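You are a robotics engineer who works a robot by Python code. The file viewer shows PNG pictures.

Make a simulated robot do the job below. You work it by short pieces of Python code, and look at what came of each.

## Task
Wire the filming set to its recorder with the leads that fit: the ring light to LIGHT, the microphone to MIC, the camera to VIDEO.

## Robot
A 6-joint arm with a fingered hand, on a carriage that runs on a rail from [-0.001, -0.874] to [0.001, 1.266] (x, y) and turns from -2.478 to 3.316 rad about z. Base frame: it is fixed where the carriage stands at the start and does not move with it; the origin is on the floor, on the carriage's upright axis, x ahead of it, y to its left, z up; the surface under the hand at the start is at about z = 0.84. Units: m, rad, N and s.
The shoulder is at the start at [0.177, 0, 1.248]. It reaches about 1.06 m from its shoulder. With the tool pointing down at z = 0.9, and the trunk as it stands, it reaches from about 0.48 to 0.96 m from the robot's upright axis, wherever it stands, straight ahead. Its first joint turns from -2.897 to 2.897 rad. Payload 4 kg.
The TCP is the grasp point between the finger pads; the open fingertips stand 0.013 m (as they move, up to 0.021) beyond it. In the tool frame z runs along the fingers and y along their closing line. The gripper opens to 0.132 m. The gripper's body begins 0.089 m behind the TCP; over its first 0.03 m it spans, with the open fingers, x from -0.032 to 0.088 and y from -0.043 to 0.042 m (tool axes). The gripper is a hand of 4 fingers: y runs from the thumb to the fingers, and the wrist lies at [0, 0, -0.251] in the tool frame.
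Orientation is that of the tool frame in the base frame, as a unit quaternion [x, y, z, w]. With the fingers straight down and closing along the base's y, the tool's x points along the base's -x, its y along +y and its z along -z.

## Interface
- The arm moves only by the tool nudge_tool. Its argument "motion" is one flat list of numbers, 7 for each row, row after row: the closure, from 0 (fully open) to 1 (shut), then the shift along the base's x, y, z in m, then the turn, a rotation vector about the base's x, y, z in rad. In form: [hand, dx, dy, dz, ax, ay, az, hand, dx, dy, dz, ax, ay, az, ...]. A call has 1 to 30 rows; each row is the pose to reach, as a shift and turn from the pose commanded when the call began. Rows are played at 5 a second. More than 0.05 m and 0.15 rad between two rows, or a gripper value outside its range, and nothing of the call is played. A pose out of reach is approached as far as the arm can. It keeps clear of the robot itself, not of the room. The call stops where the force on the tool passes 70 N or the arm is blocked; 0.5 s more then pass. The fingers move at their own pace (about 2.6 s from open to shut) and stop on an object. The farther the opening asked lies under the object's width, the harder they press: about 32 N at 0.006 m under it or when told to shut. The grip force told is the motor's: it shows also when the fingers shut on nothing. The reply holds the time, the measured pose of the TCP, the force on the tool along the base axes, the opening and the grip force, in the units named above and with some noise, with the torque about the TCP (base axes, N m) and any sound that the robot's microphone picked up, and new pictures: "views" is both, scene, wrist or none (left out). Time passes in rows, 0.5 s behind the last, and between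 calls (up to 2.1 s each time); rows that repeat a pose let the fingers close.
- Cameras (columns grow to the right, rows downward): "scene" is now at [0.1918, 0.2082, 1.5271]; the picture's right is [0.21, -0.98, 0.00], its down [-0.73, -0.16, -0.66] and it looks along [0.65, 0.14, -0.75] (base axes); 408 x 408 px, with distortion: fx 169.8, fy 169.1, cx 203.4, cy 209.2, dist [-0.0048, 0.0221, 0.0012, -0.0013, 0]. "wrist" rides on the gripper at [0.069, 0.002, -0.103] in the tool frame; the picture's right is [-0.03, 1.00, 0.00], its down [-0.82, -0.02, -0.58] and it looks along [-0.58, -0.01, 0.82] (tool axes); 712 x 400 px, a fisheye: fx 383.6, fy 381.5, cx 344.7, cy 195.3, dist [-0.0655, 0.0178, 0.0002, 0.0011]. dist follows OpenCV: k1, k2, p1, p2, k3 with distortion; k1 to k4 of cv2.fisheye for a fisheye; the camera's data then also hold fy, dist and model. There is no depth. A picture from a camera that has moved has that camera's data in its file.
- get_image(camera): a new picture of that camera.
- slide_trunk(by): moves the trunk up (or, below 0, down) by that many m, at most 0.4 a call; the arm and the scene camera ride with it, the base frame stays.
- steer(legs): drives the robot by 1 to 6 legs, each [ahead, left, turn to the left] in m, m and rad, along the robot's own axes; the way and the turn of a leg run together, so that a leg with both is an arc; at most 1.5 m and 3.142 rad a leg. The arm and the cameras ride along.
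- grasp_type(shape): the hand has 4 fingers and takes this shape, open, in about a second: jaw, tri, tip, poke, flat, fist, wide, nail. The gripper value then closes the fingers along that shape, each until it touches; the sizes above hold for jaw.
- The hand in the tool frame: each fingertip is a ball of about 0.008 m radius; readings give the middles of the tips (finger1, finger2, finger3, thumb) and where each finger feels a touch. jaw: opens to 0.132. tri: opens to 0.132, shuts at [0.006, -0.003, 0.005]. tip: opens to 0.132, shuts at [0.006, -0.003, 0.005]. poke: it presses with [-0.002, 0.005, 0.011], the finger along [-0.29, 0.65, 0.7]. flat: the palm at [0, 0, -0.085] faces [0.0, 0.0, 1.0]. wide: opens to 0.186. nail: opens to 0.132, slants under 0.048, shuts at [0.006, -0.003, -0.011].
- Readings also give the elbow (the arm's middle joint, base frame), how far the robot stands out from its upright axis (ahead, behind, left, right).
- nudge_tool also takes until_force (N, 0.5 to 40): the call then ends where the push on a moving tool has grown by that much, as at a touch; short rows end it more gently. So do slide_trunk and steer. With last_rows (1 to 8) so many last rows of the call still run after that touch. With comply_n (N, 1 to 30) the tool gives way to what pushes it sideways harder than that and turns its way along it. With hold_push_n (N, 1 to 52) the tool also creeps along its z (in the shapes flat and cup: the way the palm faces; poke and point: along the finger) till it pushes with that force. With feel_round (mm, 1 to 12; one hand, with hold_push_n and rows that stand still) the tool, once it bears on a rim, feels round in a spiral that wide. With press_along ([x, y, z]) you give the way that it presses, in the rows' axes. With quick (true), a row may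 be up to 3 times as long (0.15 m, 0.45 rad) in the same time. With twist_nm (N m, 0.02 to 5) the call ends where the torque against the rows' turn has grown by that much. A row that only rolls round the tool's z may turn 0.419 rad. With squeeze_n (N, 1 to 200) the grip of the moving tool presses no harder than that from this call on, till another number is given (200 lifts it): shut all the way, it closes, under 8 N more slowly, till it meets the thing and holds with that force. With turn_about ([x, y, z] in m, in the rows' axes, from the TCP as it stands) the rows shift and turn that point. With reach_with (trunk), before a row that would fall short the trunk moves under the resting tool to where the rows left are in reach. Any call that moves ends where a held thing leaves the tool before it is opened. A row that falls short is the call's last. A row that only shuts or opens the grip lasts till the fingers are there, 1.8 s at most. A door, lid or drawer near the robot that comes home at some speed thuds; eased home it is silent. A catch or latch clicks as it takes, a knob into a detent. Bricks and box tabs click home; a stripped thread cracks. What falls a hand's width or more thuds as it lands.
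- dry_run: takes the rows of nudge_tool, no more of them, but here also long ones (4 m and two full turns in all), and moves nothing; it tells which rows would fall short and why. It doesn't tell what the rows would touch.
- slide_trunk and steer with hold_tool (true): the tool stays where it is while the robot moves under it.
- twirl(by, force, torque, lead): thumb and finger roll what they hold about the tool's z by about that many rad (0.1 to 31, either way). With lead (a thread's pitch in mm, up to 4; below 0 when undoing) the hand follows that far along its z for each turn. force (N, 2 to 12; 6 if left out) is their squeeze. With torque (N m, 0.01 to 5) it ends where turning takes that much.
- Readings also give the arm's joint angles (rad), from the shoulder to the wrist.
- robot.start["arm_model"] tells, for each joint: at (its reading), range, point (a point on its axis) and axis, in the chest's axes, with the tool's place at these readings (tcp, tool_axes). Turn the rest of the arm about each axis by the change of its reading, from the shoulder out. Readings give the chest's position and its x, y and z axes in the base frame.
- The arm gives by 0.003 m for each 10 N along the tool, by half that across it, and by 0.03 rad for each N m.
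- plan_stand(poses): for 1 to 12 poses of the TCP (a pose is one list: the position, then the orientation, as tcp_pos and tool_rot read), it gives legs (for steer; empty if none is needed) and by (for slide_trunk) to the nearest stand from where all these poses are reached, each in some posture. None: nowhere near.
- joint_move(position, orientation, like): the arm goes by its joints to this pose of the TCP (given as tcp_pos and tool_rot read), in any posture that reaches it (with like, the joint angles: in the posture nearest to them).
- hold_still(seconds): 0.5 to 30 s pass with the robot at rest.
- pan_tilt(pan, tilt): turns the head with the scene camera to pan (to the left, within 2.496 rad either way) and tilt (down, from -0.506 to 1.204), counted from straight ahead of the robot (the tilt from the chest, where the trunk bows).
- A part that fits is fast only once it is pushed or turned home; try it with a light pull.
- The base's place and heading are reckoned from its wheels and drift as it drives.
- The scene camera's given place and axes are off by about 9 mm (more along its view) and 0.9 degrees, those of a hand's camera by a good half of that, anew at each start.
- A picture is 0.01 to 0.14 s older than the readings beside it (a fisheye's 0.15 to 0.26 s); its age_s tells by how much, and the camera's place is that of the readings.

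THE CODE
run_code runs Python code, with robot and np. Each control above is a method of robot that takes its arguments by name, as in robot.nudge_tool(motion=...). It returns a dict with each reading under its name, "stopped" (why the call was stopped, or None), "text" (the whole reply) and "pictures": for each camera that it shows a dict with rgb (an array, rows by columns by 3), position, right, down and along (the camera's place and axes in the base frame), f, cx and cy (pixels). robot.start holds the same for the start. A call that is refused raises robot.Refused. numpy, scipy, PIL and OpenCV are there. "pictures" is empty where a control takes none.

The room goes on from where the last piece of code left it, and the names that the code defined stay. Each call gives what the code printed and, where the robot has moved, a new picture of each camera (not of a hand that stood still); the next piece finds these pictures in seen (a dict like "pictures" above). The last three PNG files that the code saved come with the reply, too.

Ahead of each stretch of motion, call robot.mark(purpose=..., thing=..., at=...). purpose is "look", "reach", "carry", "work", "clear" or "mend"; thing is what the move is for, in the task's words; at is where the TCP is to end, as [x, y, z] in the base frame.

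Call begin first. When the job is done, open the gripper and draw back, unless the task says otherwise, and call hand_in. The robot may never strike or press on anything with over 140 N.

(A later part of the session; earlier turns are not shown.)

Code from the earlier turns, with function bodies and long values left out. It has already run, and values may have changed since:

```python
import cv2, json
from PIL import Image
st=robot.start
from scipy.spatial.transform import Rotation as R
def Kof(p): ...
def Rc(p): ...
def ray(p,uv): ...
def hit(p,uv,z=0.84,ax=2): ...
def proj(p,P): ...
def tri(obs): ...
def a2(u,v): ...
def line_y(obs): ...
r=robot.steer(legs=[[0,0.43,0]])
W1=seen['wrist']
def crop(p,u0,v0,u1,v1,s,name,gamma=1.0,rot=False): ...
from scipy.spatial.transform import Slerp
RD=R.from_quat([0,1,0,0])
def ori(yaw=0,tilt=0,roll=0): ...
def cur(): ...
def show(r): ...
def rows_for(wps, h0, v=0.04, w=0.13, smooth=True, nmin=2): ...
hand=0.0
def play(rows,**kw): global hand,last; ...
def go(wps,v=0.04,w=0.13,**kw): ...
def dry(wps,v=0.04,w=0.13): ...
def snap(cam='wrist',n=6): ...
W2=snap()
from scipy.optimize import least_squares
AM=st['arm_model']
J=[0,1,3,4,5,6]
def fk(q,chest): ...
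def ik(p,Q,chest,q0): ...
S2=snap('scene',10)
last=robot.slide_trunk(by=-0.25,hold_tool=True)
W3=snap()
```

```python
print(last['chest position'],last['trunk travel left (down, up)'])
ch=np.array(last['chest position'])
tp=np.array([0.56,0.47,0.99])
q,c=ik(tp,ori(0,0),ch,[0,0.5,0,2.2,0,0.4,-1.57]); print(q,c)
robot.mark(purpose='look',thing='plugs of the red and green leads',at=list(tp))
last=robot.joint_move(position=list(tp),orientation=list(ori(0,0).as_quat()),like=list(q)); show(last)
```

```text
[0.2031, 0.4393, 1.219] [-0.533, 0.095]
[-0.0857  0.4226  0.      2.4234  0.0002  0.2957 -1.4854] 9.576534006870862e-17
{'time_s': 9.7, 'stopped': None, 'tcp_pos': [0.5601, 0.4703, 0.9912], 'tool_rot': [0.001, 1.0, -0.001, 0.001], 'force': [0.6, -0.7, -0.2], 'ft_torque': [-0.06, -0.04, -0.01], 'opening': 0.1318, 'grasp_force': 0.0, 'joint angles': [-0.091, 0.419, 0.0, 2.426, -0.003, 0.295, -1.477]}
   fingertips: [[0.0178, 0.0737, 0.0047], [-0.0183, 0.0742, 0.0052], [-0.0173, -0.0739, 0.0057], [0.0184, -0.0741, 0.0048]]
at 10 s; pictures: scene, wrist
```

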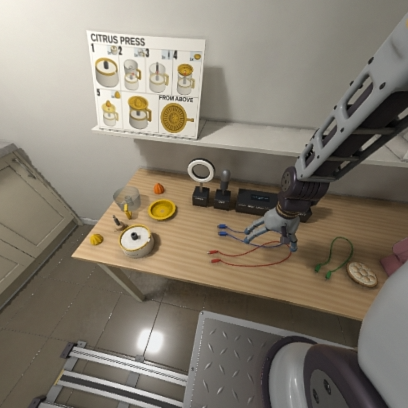

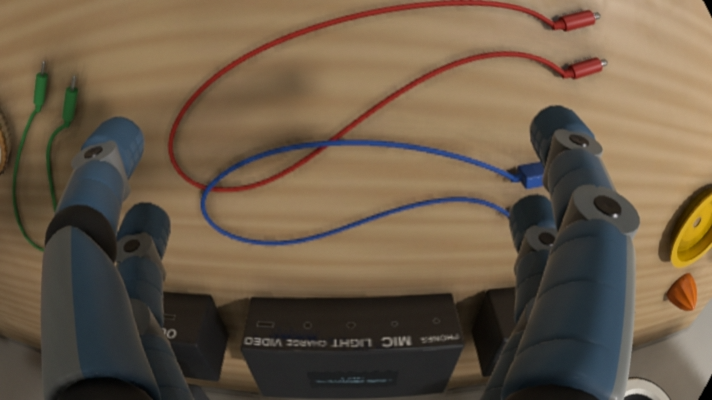

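```python
print(last['chest position'],last['chest axes'],last['trunk travel left (down, up)'])
W3b=W3; W4=snap(); 
crop(W4,535,0,625,90,11,'a.png',0.9,True)
crop(W4,15,45,105,135,11,'b.png',0.8,True)
```

```text
[0.2028, 0.4392, 1.219] [[1.0, -0.0015, 0.0], [0.0015, 1.0, 0.0], [0.0, 0.0, 1.0]] [-0.533, 0.095]
at 10 s; pictures: a.png, b.png
```

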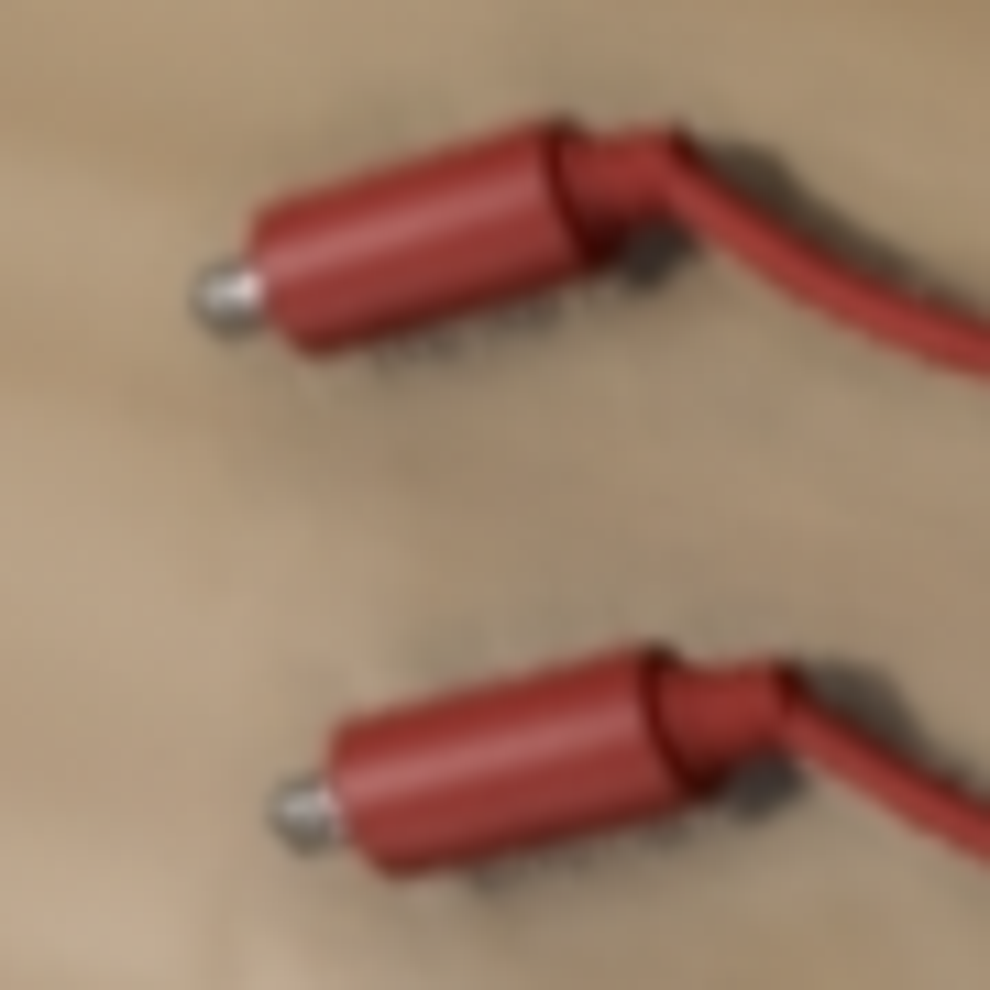

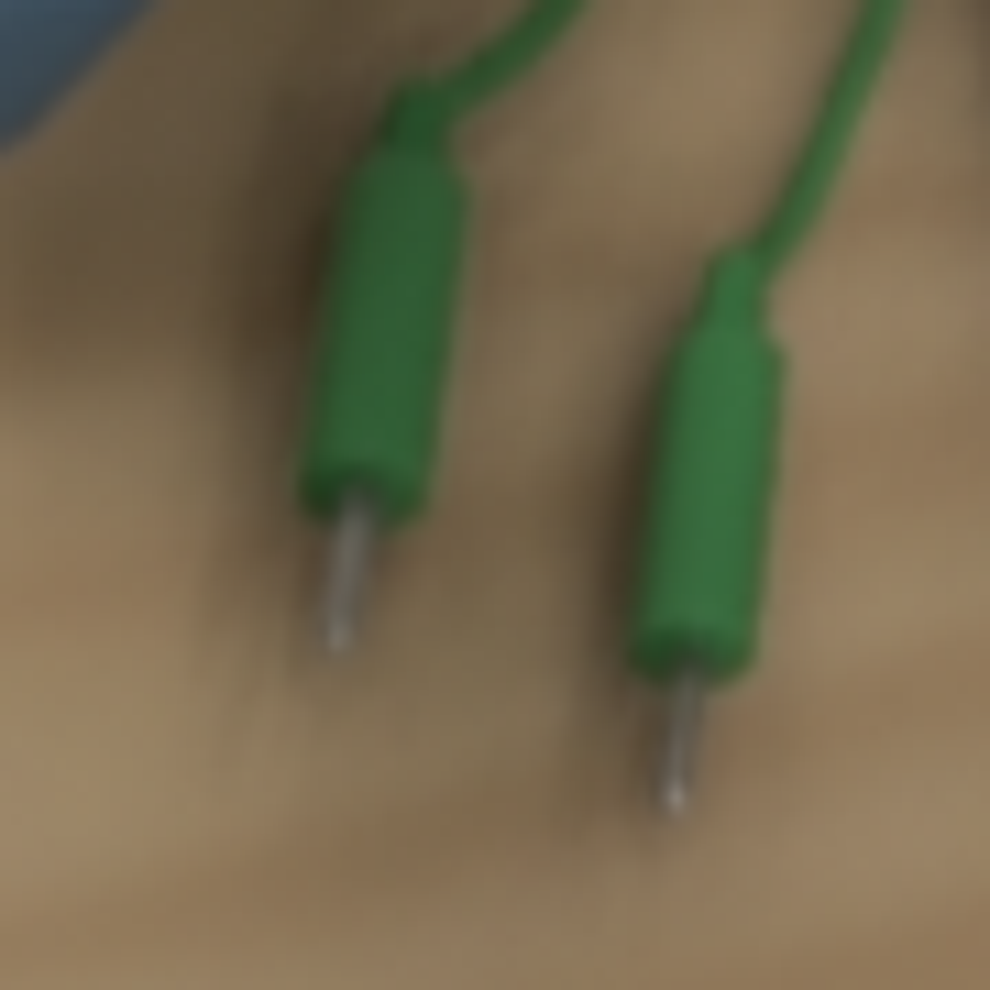

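```python
robot.mark(purpose='reach',thing='red lead for the ring light',at=[0.56,0.69,0.85])
last=robot.grasp_type(shape='nail'); print(last['text'])
S5=snap('scene'); crop(S5,225,175,335,275,9,'a.png',0.8)
```

```text
time_s: 10.6
tcp_pos: [0.5604, 0.4705, 0.9913]
tool_rot: [0.001, 1.0, -0.001, 0.0]
force: [-0.4, -0.4, -0.8]
ft_torque: [0.0, -0.02, -0.01]
opening: 0.1318
grasp_force: 0.0
shape: nail
fingertips: [[0.0178, 0.0737, 0.0047], [-0.0183, 0.0742, 0.0052], [-0.0173, -0.0739, 0.0057], [0.0184, -0.0741, 0.0048]]
joint angles: [-0.091, 0.421, 0.0, 2.426, -0.003, 0.295, -1.477]
elbow: [0.4095, 0.4582, 1.5885]
trunk travel left (down, up): [-0.533, 0.095]
robot x, y, heading: [-0.0007, 0.4364, -0.003]
stands out: [0.61, 0.3, 1.056, 1.544]
chest position: [0.2028, 0.4392, 1.219]
chest axes: [[1.0, -0.0016, 0.0], [0.0016, 1.0, 0.0], [0.0, 0.0, 1.0]]
head pan, tilt: [0.211, 0.848]
at 11 s; pictures: scene, wrist, a.png
```

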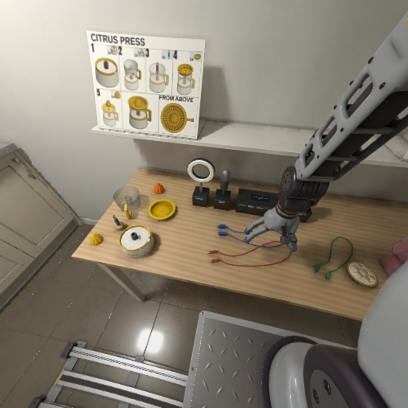

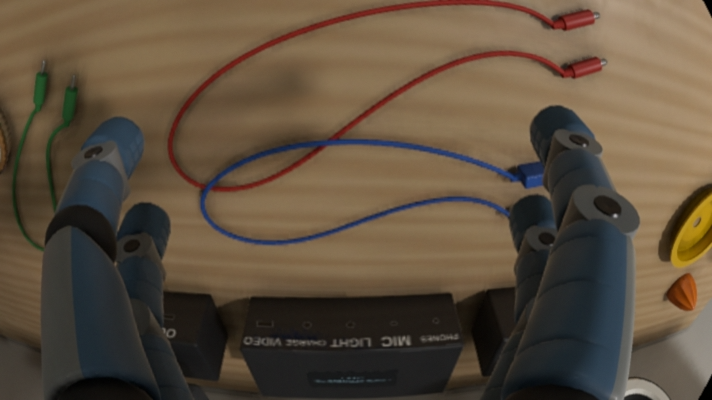

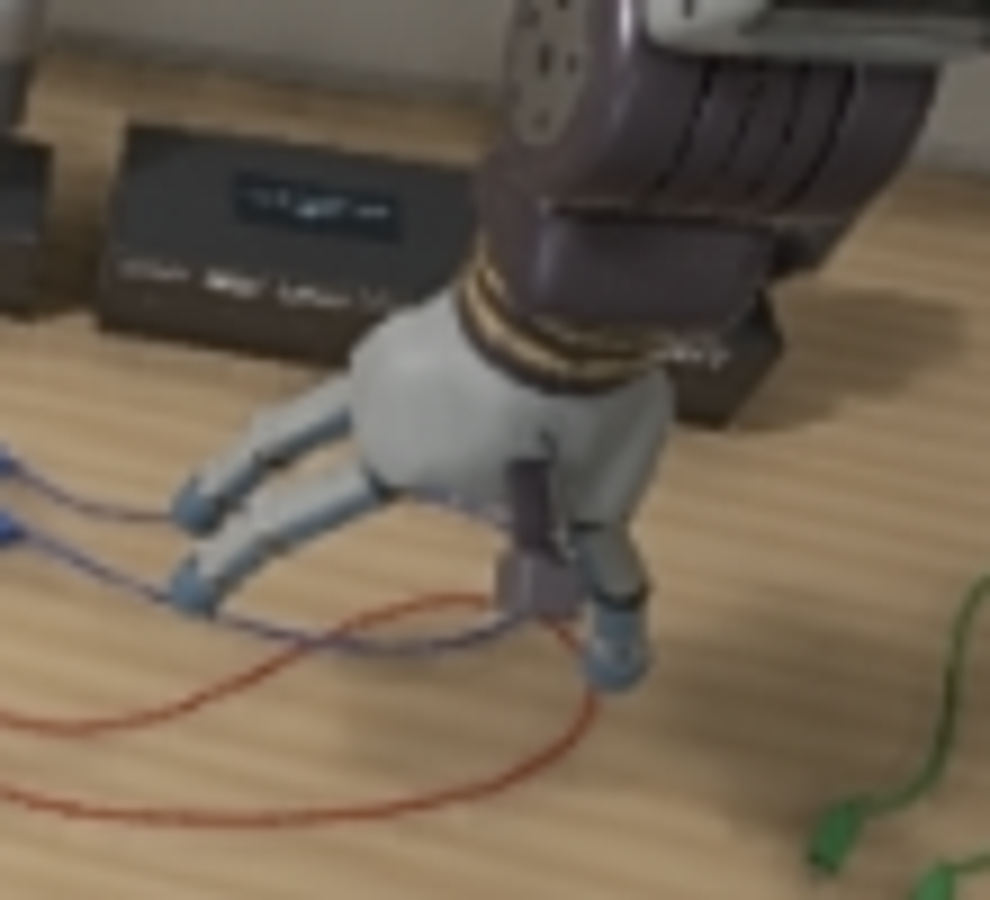

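```python
def gray(p): return np.asarray(p['rgb'],float).mean(2)
def fit_ring(p,P0,r0=0.003,uv0=None,rad=None,dbg=False):
    P0=np.array(P0,float); c=proj(p,P0); e=1e-3
    A=np.stack([(proj(p,P0+[0,e,0])-c)/e,(proj(p,P0+[0,0,e])-c)/e],1); Ai=np.linalg.inv(A)
    s=np.linalg.norm(A[:,0]); g=gray(p)
    if uv0 is not None: c=np.array(uv0,float)
    rad=rad or int(r0*s+5)
    for it in range(2):
        u0,v0=np.round(c).astype(int); uu,vv=np.meshgrid(np.arange(u0-rad,u0+rad+1),np.arange(v0-rad,v0+rad+1)); I=g[vv,uu].ravel()
        def f(x,ret=False):
            d=np.stack([uu.ravel()-x[0],vv.ravel()-x[1]],1); m=d@Ai.T; rr=np.linalg.norm(m,axis=1)+1e-9; th=np.arctan2(m[:,1],m[:,0])
            gr=np.linalg.norm((m/rr[:,None])@Ai,axis=1)+1e-9; dd=(rr-x[2]*1e-3)/gr
            ring=np.exp(-dd**2/(2*x[3]**2)); ins=1/(1+np.exp(np.clip(dd*1.7/x[3],-30,30)))
            B=np.stack([np.ones_like(rr),d[:,0],d[:,1],ring,ring*np.cos(2*th),ins],1)
            co=np.linalg.lstsq(B,I,rcond=None)[0]
            return (co,np.std(B@co-I)) if ret else B@co-I
        best=min((least_squares(f,[c[0]+du,c[1]+dv,r0*1e3,1.0],bounds=([-1e4,-1e4,r0*600,0.5],[1e4,1e4,r0*1500,3.5])) for du,dv in ((0,0),(1.5,0),(-1.5,0),(0,1.5),(0,-1.5))),key=lambda s:s.cost)
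        c=best.x[:2]
    if dbg: print(best.x,f(best.x,True))
    return c,best.x[2]
names=['CHARGE','LIGHT','MIC','PHONES']
guess={'W2':[(269,220),(335.5,219),(402,218),(466,217)],'W3':[(282,262),(337,262),(394,260),(447,258)],'W4':[(307.5,325),(351,325),(394.5,323),(436,320.5)]}
PICS={'W1':W1,'W2':W2,'W3':W3,'W4':W4}
OBS={}
for k,gs in guess.items():
    for nm,uv in zip(names,gs):
        P=hit(PICS[k],uv,0.81,0); c,rr=fit_ring(PICS[k],P,0.0035 if nm in names[:2] else 0.0026,uv)
        OBS.setdefault(nm,{})[k]=c; print(k,nm,c,round(rr,2))
for nm in names: print(nm,tri([(PICS[k],uv) for k,uv in OBS[nm].items()]))
def gcrop(p,u,v,h,s,name=None,gamma=0.7,marks=(),hv=None):
    hv=hv or h
    u0=int(max(0,min(u-h,p['rgb'].shape[1]-2*h)));v0=int(max(0,min(v-hv,p['rgb'].shape[0]-2*hv)))
    im=np.clip(np.asarray(p['rgb'][v0:v0+2*hv,u0:u0+2*h],np.float32)/255,0,1)**gamma*255
    im=cv2.resize(im,None,fx=s,fy=s,interpolation=cv2.INTER_CUBIC).clip(0,255).astype(np.uint8).copy()
    st_=10 if s>=6 else 20
    for a in range((u0//st_+1)*st_,u0+2*h,st_):
        x=int((a-u0+.5)*s); cv2.line(im,(x,0),(x,8),(255,255,0),1); cv2.putText(im,str(a),(x-14,22),0,0.45,(255,255,0),1)
    for a in range((v0//st_+1)*st_,v0+2*hv,st_):
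        y=int((a-v0+.5)*s); cv2.line(im,(0,y),(8,y),(255,255,0),1); cv2.putText(im,str(a),(10,y+5),0,0.45,(255,255,0),1)
    for m in marks:
        m=np.array(m,float).reshape(-1,2); q=np.round((m-[u0,v0]+.5)*s).astype(np.int32)
        if len(q)==1: cv2.drawMarker(im,tuple(int(t) for t in q[0]),(0,255,255),0,10,1)
        else: cv2.polylines(im,[q],False,(0,255,255),1,cv2.LINE_AA)
    if name: Image.fromarray(im).save(name)
    return im
Image.fromarray(np.hstack([gcrop(W2,617,67,35,9),gcrop(W3,585,75,35,9)])).save('a.png')
Image.fromarray(np.hstack([gcrop(W1,583,50,25,12),gcrop(W2,209,220,25,12,gamma=0.5)])).save('b.png')
```

```text
W2 CHARGE [269.0845 219.8391] 3.76
W2 LIGHT [335.1932 219.2258] 3.91
W2 MIC [402.1798 218.0215] 2.63
W2 PHONES [465.4409 216.4947] 2.74
W3 CHARGE [281.7165 262.2137] 3.63
W3 LIGHT [337.1808 261.8471] 3.7
W3 MIC [393.3693 260.2568] 2.69
W3 PHONES [447.0006 258.0288] 2.6
W4 CHARGE [307.1997 324.8871] 3.5
W4 LIGHT [350.5364 324.7645] 3.64
W4 MIC [394.1402 323.3315] 2.49
W4 PHONES [435.9212 320.4279] 2.82
CHARGE (array([0.8036, 0.4255, 0.8727]), [array([1.7, 1.3]), array([-1.1, -0.2]), array([-0.2, -0.7])])
LIGHT (array([0.8187, 0.4688, 0.8631]), [array([0.9, 0.4]), array([-1. , -0.4]), array([0.2, 0.1])])
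MIC (array([0.8111, 0.5142, 0.8679]), [array([-0.3,  0.6]), array([-1.2, -0.2]), array([ 1.2, -0.3])])
PHONES (array([0.7911, 0.5527, 0.8808]), [array([-0.2,  1.5]), array([-1.5,  0. ]), array([ 1.3, -1. ])])
at 11 s; pictures: a.png, b.png
```

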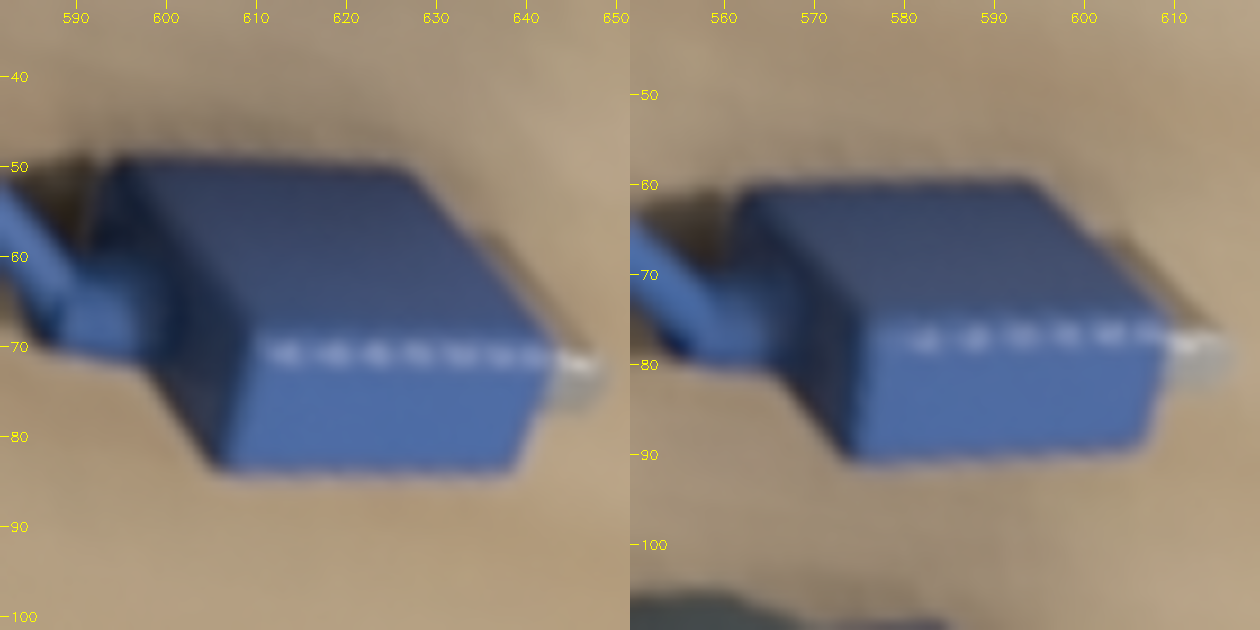

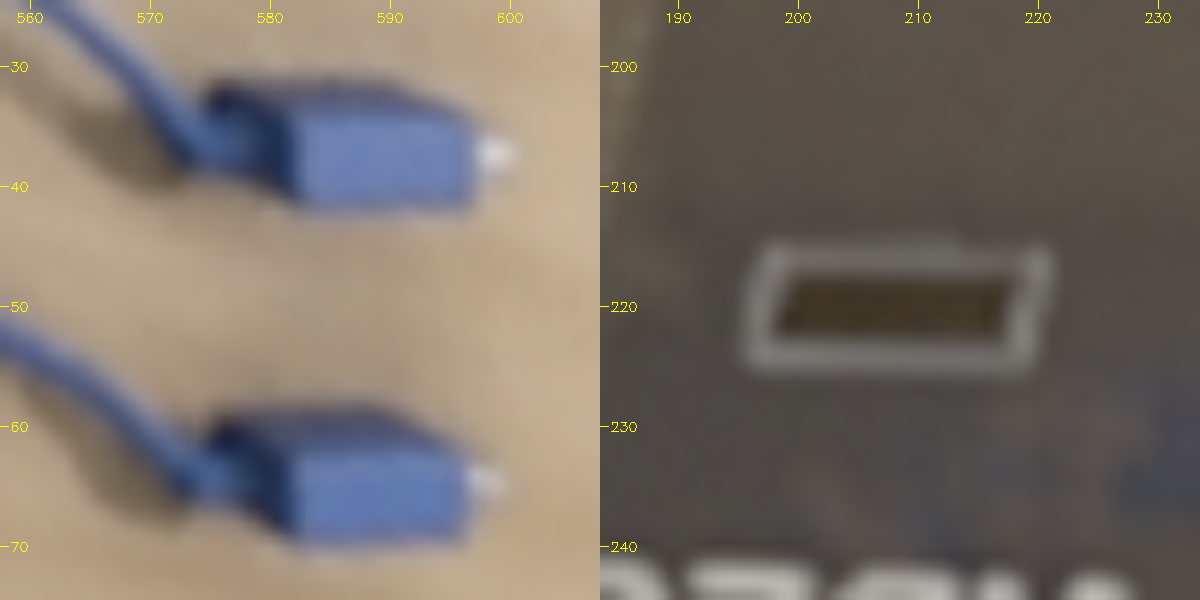

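```python
def c4a(x,y): return (625-(x+.5)/11-.5, 90-(y+.5)/11-.5)
def c4b(x,y): return (105-(x+.5)/11-.5, 135-(y+.5)/11-.5)
ZT=0.836
PL={'red1':(c4a(195,305),c4a(685,165)),'red2':(c4a(270,822),c4a(795,700)),'green1':(c4b(338,655),c4b(425,85)),'green2':(c4b(674,812),c4b(742,245))}
ch=np.array(last['chest position'])
for k,(a,b) in PL.items():
    A=hit(W4,a,ZT+0.006);B=hit(W4,b,ZT+0.006);d=A-B;yaw=np.degrees(np.arctan2(d[1],d[0]));M=(A+B)/2
    if k[0]=='g': yaw=yaw%360-360
    az=np.arctan2(M[1]-ch[1],M[0]-ch[0])
    print(k,A,B,np.linalg.norm(d).round(4),round(yaw,1))
    for chx in (ch,[0.25,ch[1],1.15]):
        print('   ',ik(M,ori(yaw,0),np.array(chx),[-az,0.5,0,1.8,0,0.7,-1.571-np.radians(yaw)+az])[0][J])
print(tri([(W1,(582,70)),(W2,(605,84.5))]),tri([(W1,(596.5,70)),(W2,(638.5,84.5))]))
print(tri([(W1,(582.5,42)),(W3,(573.5,91))]),tri([(W1,(575,31.5)),(W3,(563,60))]),tri([(W1,(575,58.5)),(W2,(594.5,49))]))
```

```text
red1 [0.5422 0.6798 0.842 ] [0.5591 0.6357 0.842 ] 0.0472 111.0
    [-0.5609  0.8581  2.2198  0.0011  0.0638 -2.9479]
    [-0.6285  0.6534  2.3752  0.0006  0.1132 -2.8798]
red2 [0.5045 0.665  0.842 ] [0.5217 0.6204 0.842 ] 0.0478 111.1
    [-0.5805  0.8452  2.3301 -0.0021 -0.0336 -2.9272]
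    [-0.6584  0.6331  2.4833  0.0028  0.0253 -2.8542]
green1 [0.5402 0.2457 0.842 ] [0.586  0.2172 0.842 ] 0.054 -211.9
    [0.523  0.8604 2.2055 0.0009 0.0758 1.6034]
    [0.5858 0.6559 2.3639 0.0006 0.1219 1.541 ]
green2 [0.5193 0.2111 0.842 ] [0.5657 0.182  0.842 ] 0.0548 -212.1
    [0.6201 0.8611 2.2011 0.0009 0.0795 1.5096]
    [0.6924 0.6587 2.3518 0.0005 0.1312 1.4377]
(array([0.693 , 0.6277, 0.8547]), [array([-0.7,  0.1]), array([1.7, 0.1])]) (array([0.6897, 0.6568, 0.8527]), [array([-0.2,  0.1]), array([ 0.4, -0.1])])
(array([0.6526, 0.6197, 0.8567]), [array([-0.6, -0.1]), array([1.2, 0.3])]) (array([0.6431, 0.6207, 0.8336]), [array([-0.4, -0.1]), array([0.9, 0.3])]) (array([0.6829, 0.6277, 0.8327]), [array([-0.6,  0.1]), array([1.4, 0.1])])
at 11 s; pictures: none, as the robot has not moved
```

```python
robot.mark(purpose='reach',thing='red lead, plug for the ring light',at=[0.55,0.657,0.90])
last=robot.steer(legs=[[0,-0.15,0]],hold_tool=True); show(last); print(last['chest position'])
wp=[([0.555,0.60,0.96],ori(80),0.55),([0.552,0.652,0.905],ori(111),0.78)]
dry(wp)
```

```text
{'time_s': 14.3, 'stopped': None, 'tcp_pos': [0.5602, 0.4704, 0.9911], 'tool_rot': [0.0, 1.0, -0.001, 0.001], 'force': [0.3, -0.1, 0.4], 'ft_torque': [0.03, -0.02, 0.02], 'opening': 0.1318, 'grasp_force': 0.1, 'joint angles': [-0.473, 0.471, 0.0, 2.304, -0.003, 0.365, -1.094]}
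   fingertips: [[0.0178, 0.0737, 0.0047], [-0.0183, 0.0742, 0.0052], [-0.0173, -0.0739, 0.0057], [0.0184, -0.0741, 0.0048]]
[0.2039, 0.2882, 1.2189]
17 every row is in reach
fingertips at the last pose, as now bent (base frame): [[0.489, 0.609, 0.899], [0.476, 0.642, 0.899], [0.614, 0.695, 0.899], [0.627, 0.662, 0.899]]
at 14 s; pictures: scene, wrist
```

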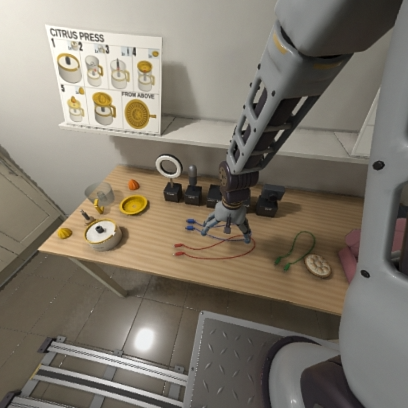

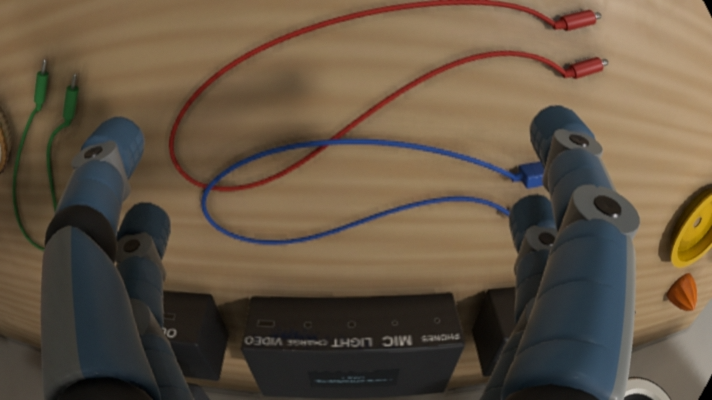

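```python
W5=snap()
go(wp)
W6=snap(); S6=snap('scene')
crop(W6,0,0,712,400,2,'a.png',0.8)
u,v=proj(S6,[0.552,0.652,0.92]); gcrop(S6,u,v,45,10,'b.png')
```

```text
{'time_s': 18.2, 'stopped': None, 'tcp_pos': [0.5511, 0.6529, 0.9021], 'tool_rot': [0.823, -0.568, 0.0, 0.0], 'force': [-0.1, -0.4, -0.2], 'ft_torque': [0.02, -0.03, 0.0], 'opening': 0.0292, 'grasp_force': 0.0, 'joint angles': [-0.81, 0.787, 0.0, 1.979, -0.003, 0.374, -2.693]}
   fingertips: [[0.0179, 0.0163, -0.0146], [-0.0182, 0.0172, -0.0146], [-0.018, -0.0159, -0.0151], [0.0185, -0.0181, -0.0137]]
   joints allow a turn about the tool's z of: [5.585, -0.349]
at 18 s; pictures: scene, wrist, a.png, b.png
```

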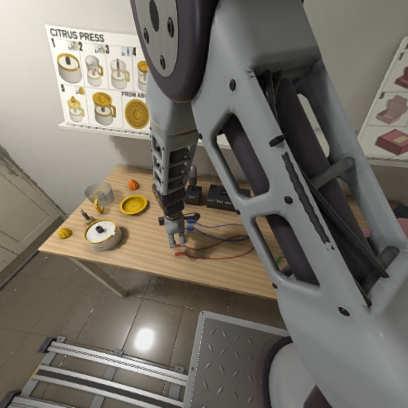

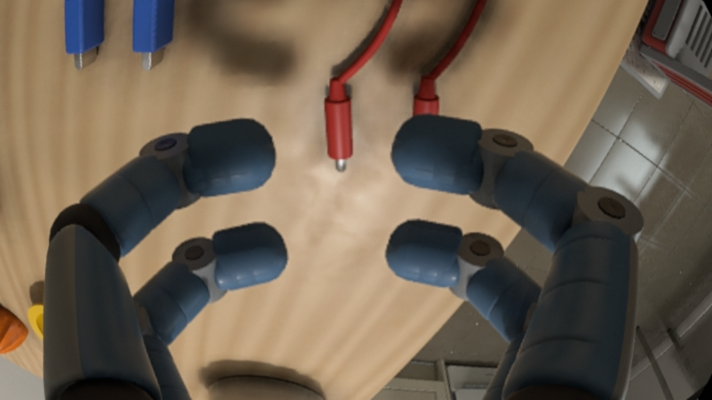

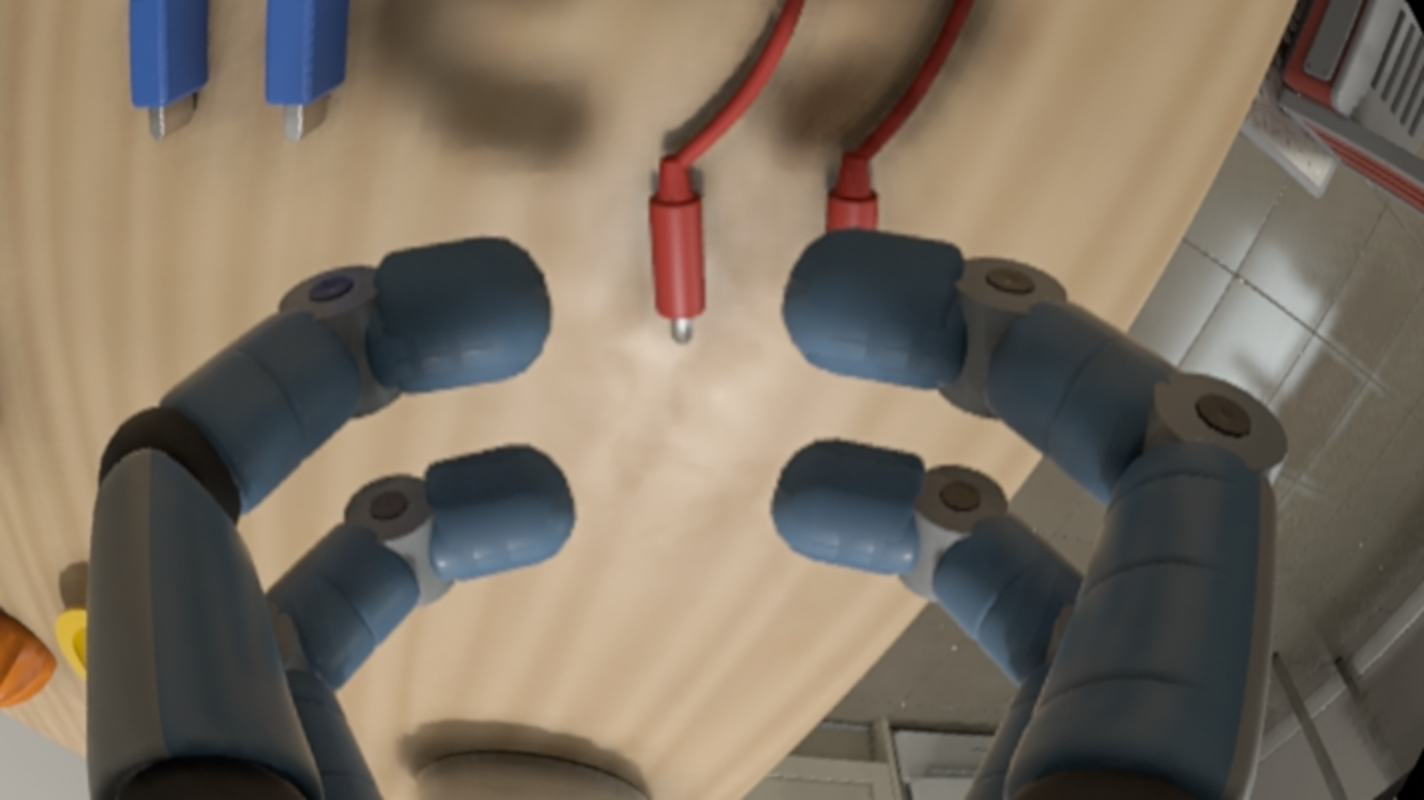

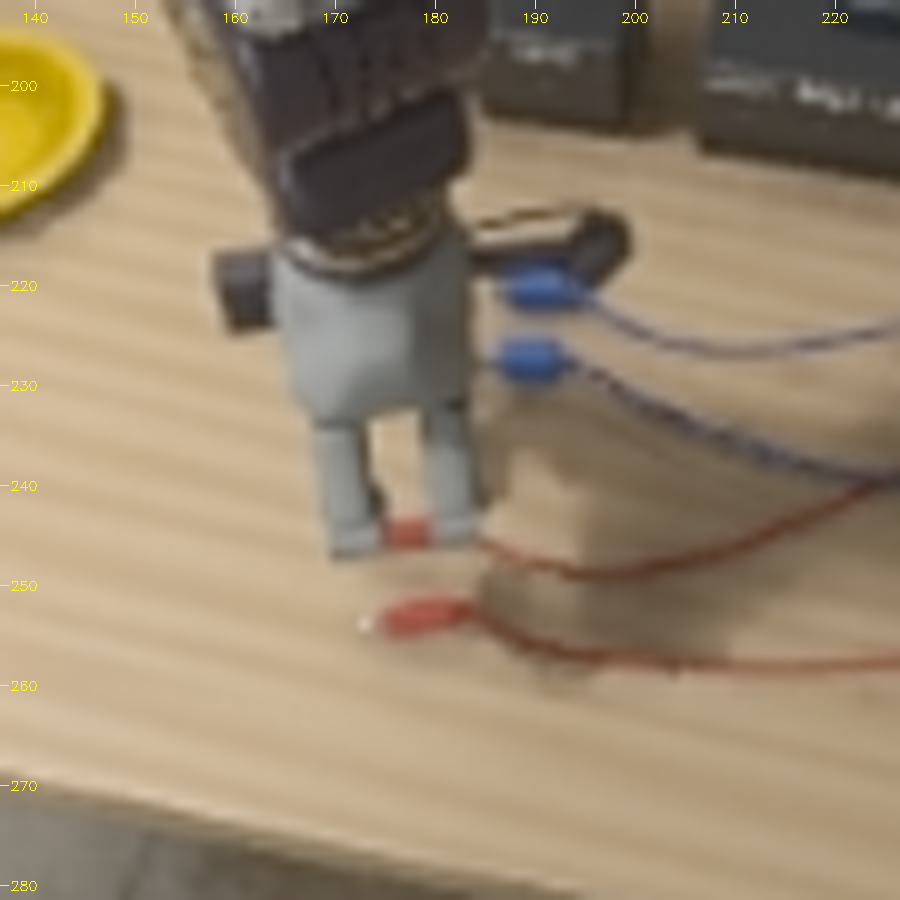

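```python
def toolpose(p):
    # tool pose implied by the nominal camera mount
    return None
p6,R6=cur()
CAMR=R6.inv().as_matrix()@Rc(W6); CAMT=R6.inv().apply(W6['position']-p6); print(CAMT,CAMR)
def toolcam(p):
    q=dict(p);q['position']=CAMT;q['right'],q['down'],q['along']=CAMR.T;return q
T6=toolcam(W6)
print('sites',proj(T6,last['fingertips']))
for nm,uv,x in [('DIP R',(504,140),0.026),('DIP L',(165.5,143.5),0.026),('PIP R',(611,207),0.027),('tipR',(392,152),0.018),('tipL',(275,156),0.018),('fDIP R',(479.5,247.5),-0.01),('fDIP L',(194.5,252.5),-0.01),('ftipR',(386,255),-0.018),('ftipL',(287.5,257),-0.018)]:
    print(nm,hit(T6,uv,x,0))
T5=toolcam(W5)
for nm,uv,x in [('DIP R',(577.5,141.5),0.026),('DIP L',(93,152),0.026),('PIP R',(606,205),0.027)]: print('open',nm,hit(T5,uv,x,0))
gcrop(W6,338,125,55,10,'a.png',1.0)
gcrop(W6,118,42,60,10,'b.png',0.8,hv=42)
gcrop(W5,580,45,45,12,'c.png',1.0)
```

```text
[ 0.0691  0.002  -0.1049] [[-0.0208 -0.817  -0.5763]
 [ 0.9998 -0.0159 -0.0136]
 [ 0.002  -0.5764  0.8171]]
sites [[401.6692 157.0377]
 [396.9599 252.8655]
 [296.1144 254.8925]
 [276.1557 155.8467]]
DIP R [ 0.026   0.0434 -0.0193]
DIP L [ 0.026  -0.0493 -0.0171]
PIP R [ 0.027   0.0594 -0.0513]
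tipR [ 0.018   0.0139 -0.0119]
tipL [ 0.018  -0.0186 -0.0129]
fDIP R [-0.01    0.0422 -0.0223]
fDIP L [-0.01   -0.0474 -0.0231]
ftipR [-0.018   0.0135 -0.0157]
ftipL [-0.018  -0.0187 -0.0161]
open DIP R [ 0.026   0.0695 -0.0181]
open DIP L [ 0.026  -0.0767 -0.0184]
open PIP R [ 0.027   0.0583 -0.0505]
at 18 s; pictures: a.png, b.png, c.png
```

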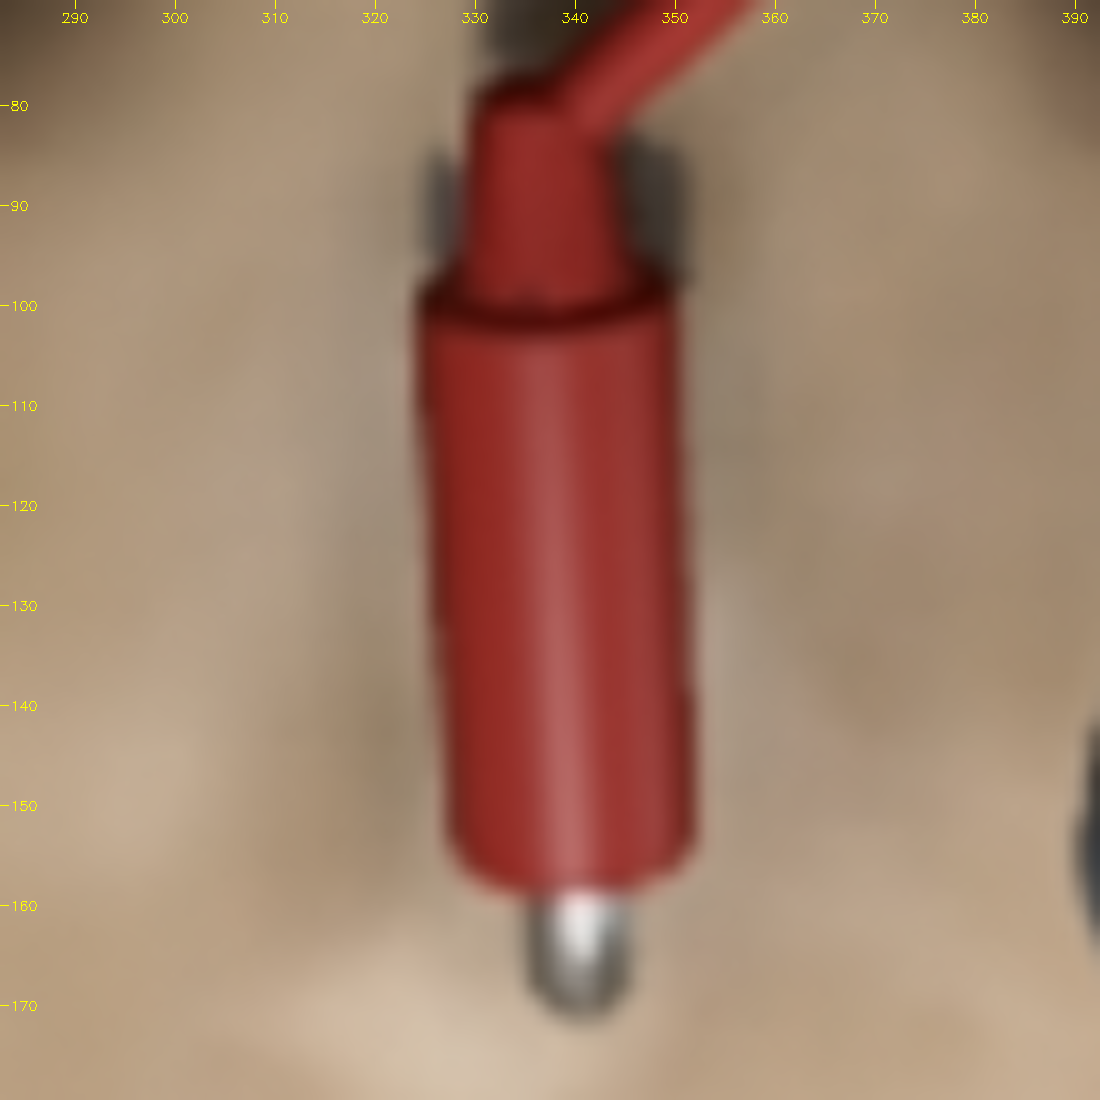

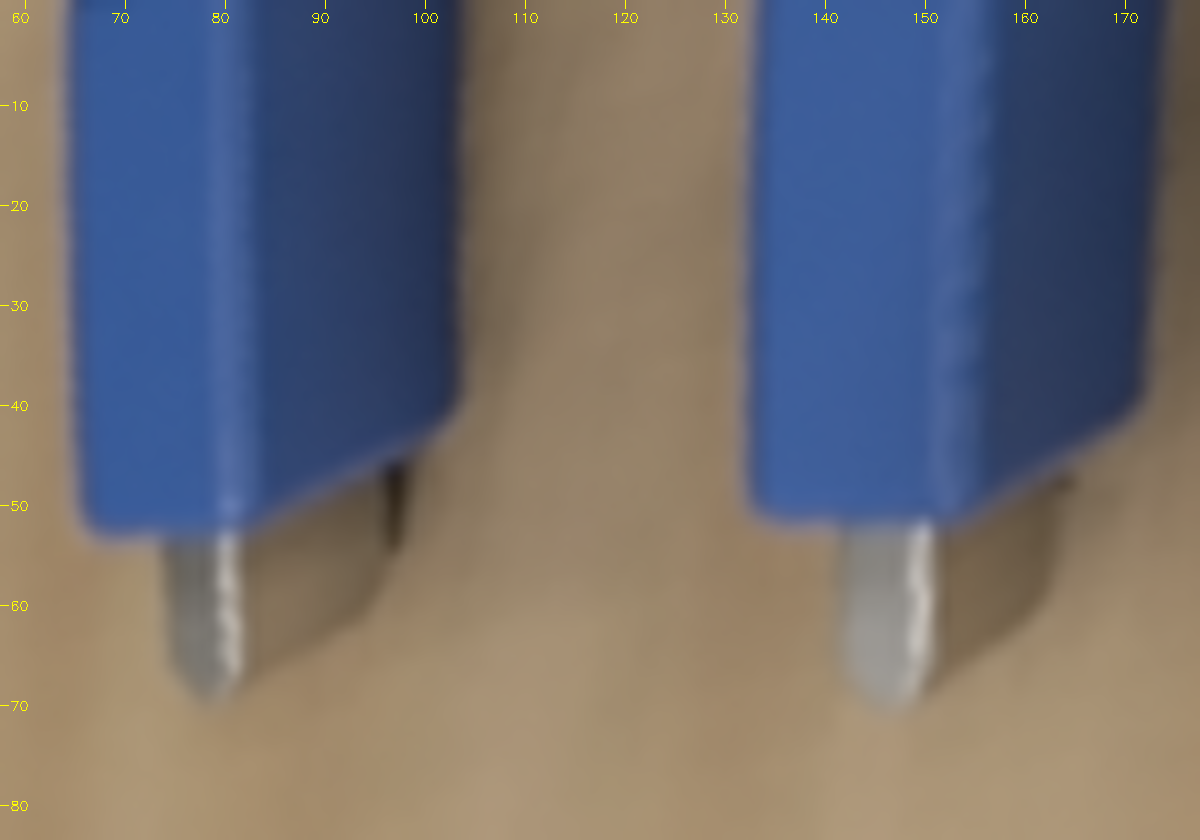

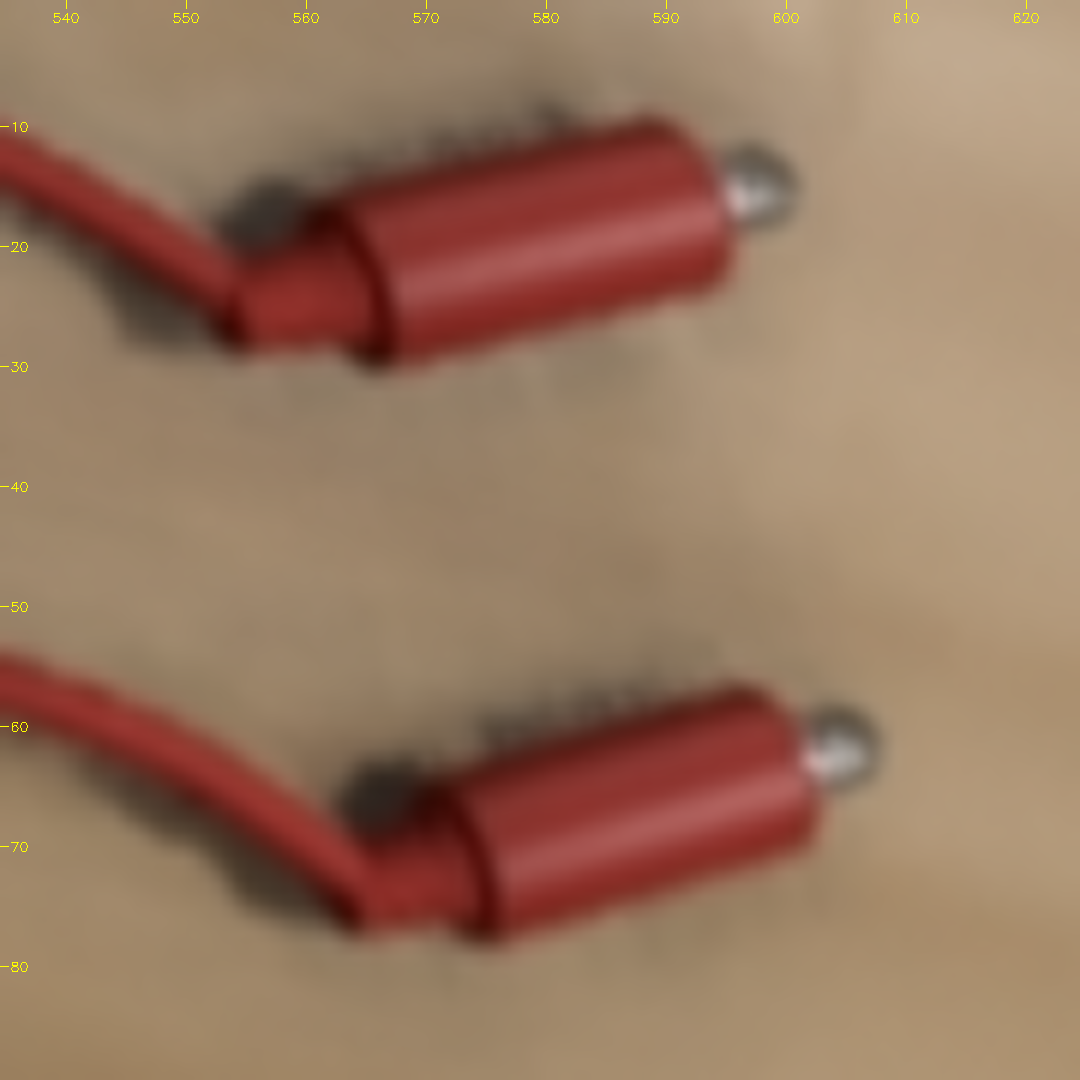

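```python
PICS.update(W5=W5,W6=W6)
for nm,uv in zip(names,guess['W4']):
    P=hit(W5,uv,0.81,0); OBS[nm]['W5']=fit_ring(W5,P,0.0035 if nm in names[:2] else 0.0026,np.array(uv)+[.7,-.5])[0]
OBS.update({'r1rear':{'W6':(337.2,98),'W5':(573.3,71.3)},'r1front':{'W6':(339.7,153.1),'W5':(599.5,63.3)},'r2rear':{'W5':(564.2,23.4),'W6':(426.5,100)},
 'Atff':{'W6':(65.5,53.3),'W2':(638.5,84.5),'W1':(596.3,70)},'Atfn':{'W6':(82,52.3),'W2':(643.5,69),'W1':(597,61.8)},'Abfn':{'W6':(104,40.5),'W2':(627,50.3)},
 'Atrf':{'W2':(605.3,84.5),'W1':(582,70.2)},'Abrn':{'W2':(594.7,48.7),'W1':(575,58.8)},
 'Btff':{'W6':(132.3,51.8),'W3':(606.5,89.3),'W1':(597,42)},'Btfn':{'W6':(154,51.8),'W3':(609.7,75),'W1':(597.3,33.8)},'Bbfn':{'W6':(172,40),'W3':(594,59.5)},
 'Btrf':{'W3':(573.5,91.2),'W1':(582.4,42.2)},'Bbrn':{'W3':(563,60.2),'W1':(575,31.7)}})
CAMT=np.array([0.069,0.002,-0.1035])
HE=np.zeros(6)
def cal(p,he=None,dp=None):
    he=HE if he is None else he
    q=dict(p);M=Rc(p);q['position']=np.array(p['position'])+M@CAMR.T@he[:3]
    M=M@R.from_rotvec(he[3:]).as_matrix()
    if dp is not None: q['position']=q['position']+dp[:3]; M=R.from_rotvec(dp[3:]).as_matrix()@M
    q['right'],q['down'],q['along']=M.T;return q
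SYM=[((504,140),(165.5,143.5),0.026),((479.5,247.5),(194.5,252.5),-0.01),((577.5,141.5),(93,152),0.026)]
def BA(extra=None,verbose=True):
    global HE,PT,DP
    ks=list(OBS);pk=sorted({k for o in OBS.values() for k in o})
    X0=[]
    for k in ks:
        if k in names: X0.append(hit(PICS['W2'],OBS[k]['W2'],0.81,0))
        else: X0.append(tri([(cal(PICS[a]),b) for a,b in OBS[k].items()])[0])
    def un(x): return x[:6],dict(zip(ks,x[6:6+3*len(ks)].reshape(-1,3))),dict(zip(pk,x[6+3*len(ks):].reshape(-1,6)))
    def f(x):
        he,P,dp=un(x);r=[he[:3]/0.004,he[3:]/0.008]
        for a in pk:
            c=cal(PICS[a],he,dp[a]);kk=[k for k in ks if a in OBS[k]]
            r.append(((proj(c,np.array([P[k] for k in kk]))-np.array([OBS[k][a] for k in kk]))/0.5).ravel())
            r.append(dp[a]/([0.0004]*3+[0.0008]*3))
        T=cal(toolcam(W6),he)
        for a,b,x_ in SYM[:2]: r.append([(hit(T,a,x_,0)[1]+hit(T,b,x_,0)[1])/2/0.0007])
        zs=[P[k][2] for k in names]; r.append((np.array(zs)-np.mean(zs))/0.0001)
        S=np.array([P[k] for k in names]); r.append((np.diff(S,2,axis=0)/0.0002).ravel())
        zb=[P[k][2] for k in('Abfn','Abrn','Bbfn','Bbrn')]; r.append((np.array(zb)-np.mean(zb))/0.0005)
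        zb=[P[k][2] for k in('r1rear','r1front','r2rear')]; r.append((np.array(zb)-np.mean(zb))/0.0003)
        if extra: r+=extra(he,P)
        return np.concatenate([np.ravel(t) for t in r])
    s=least_squares(f,np.r_[HE,np.ravel(X0),np.zeros(6*len(pk))],x_scale=1e-3,loss='soft_l1')
    HE,PT,DP=un(s.x); C=np.linalg.inv(s.jac.T@s.jac)
    print('HE',HE,'sd',np.sqrt(np.diag(C))[:6],'rms',np.sqrt(np.mean(s.fun**2)))
    if verbose:
        for k in ks: print(k,PT[k],[np.round(proj(cal(PICS[a],HE,DP[a]),PT[k])-b,1).tolist() for a,b in OBS[k].items()])
BA()
```

```text
HE [-0.001   0.0031  0.0071  0.0011 -0.0009 -0.0009] sd [0.0012 0.0007 0.0037 0.005  0.0039 0.0031] rms 0.5768492920414837
CHARGE [0.7903 0.4319 0.8758] [[-0.0, 0.2], [-0.0, -0.0], [0.1, -0.2], [0.1, -0.2]]
LIGHT [0.7902 0.473  0.8758] [[-0.1, 0.0], [-0.0, 0.0], [0.2, -0.1], [-0.1, 0.1]]
MIC [0.7902 0.514  0.8758] [[-0.0, -0.1], [-0.2, 0.2], [-0.0, -0.1], [0.0, 0.2]]
PHONES [0.7901 0.555  0.8758] [[0.1, -0.4], [-0.1, -0.1], [0.4, 0.3], [-0.1, 0.2]]
r1rear [0.5542 0.6439 0.8419] [[0.1, 0.2], [-0.4, 0.1]]
r1front [0.544  0.6697 0.8419] [[0.1, -0.0], [0.1, 0.2]]
r2rear [0.5173 0.6306 0.8419] [[1.2, -0.7], [-0.2, -0.4]]
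Atff [0.6875 0.65   0.855 ] [[0.3, -0.1], [-0.0, 0.3], [0.2, 0.1]]
Atfn [0.6762 0.6478 0.8549] [[0.9, -0.1], [0.2, 0.6], [-0.4, 0.4]]
Abfn [0.6764 0.6471 0.836 ] [[-0.3, 0.0], [-0.0, -0.4]]
Atrf [0.6912 0.6228 0.8559] [[0.1, -0.0], [-0.4, 0.1]]
Abrn [0.6809 0.6219 0.8359] [[0.0, 0.0], [-0.1, -0.1]]
Btff [0.6474 0.6428 0.8549] [[0.1, 0.1], [-0.2, 0.2], [0.1, -0.2]]
Btfn [0.6361 0.6404 0.8556] [[-0.2, -0.0], [0.1, -0.2], [-0.1, -0.0]]
Bbfn [0.6364 0.6399 0.8361] [[-0.2, 0.1], [-0.1, -0.3]]
Btrf [0.6524 0.6175 0.8542] [[0.1, 0.0], [-0.3, 0.0]]
Bbrn [0.6414 0.6156 0.8359] [[-0.0, 0.2], [0.1, -0.7]]
at 18 s; pictures: none, as the robot has not moved
```

```python
Ff=PT['r1front'];Fr=PT['r1rear'];ax=(Ff-Fr);ax[2]=0;ax/=np.linalg.norm(ax);yaw=np.degrees(np.arctan2(ax[1],ax[0]));print(yaw)
G=Ff-ax*(0.012+0.018)
robot.mark(purpose='reach',thing='red lead, plug for the ring light',at=[G[0],G[1],0.853])
last=robot.grasp_type(shape='jaw'); hand=0.0
rows=rows_for([([G[0],G[1],0.878],ori(yaw),0.80)],0.0,v=0.004)
rows[:,0]=np.minimum(0.80,np.arange(1,len(rows)+1)*0.1)
print(len(rows))
play(rows)
W7=snap(); S7=snap('scene')
crop(W7,0,0,712,400,2,'a.png',0.8)
u,v=proj(S7,[0.552,0.652,0.95]); gcrop(S7,u,v,45,10,'b.png')
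```

```text
111.58351847847638
9
{'time_s': 21.3, 'stopped': None, 'tcp_pos': [0.5553, 0.6398, 0.8797], 'tool_rot': [0.828, -0.56, 0.0, -0.001], 'force': [-0.1, -0.9, 0.1], 'ft_torque': [0.01, 0.0, -0.02], 'opening': 0.0291, 'grasp_force': 6.5, 'joint angles': [-0.785, 0.833, 0.0, 1.988, -0.005, 0.321, -2.733]}
   fingertips: [[0.0178, 0.0162, 0.0045], [-0.0186, 0.0151, 0.0048], [-0.0178, -0.0155, 0.0038], [0.0179, -0.0217, 0.0038]]
   joints allow a turn about the tool's z of: [5.76, -0.175]
at 21 s; pictures: scene, wrist, a.png, b.png
```

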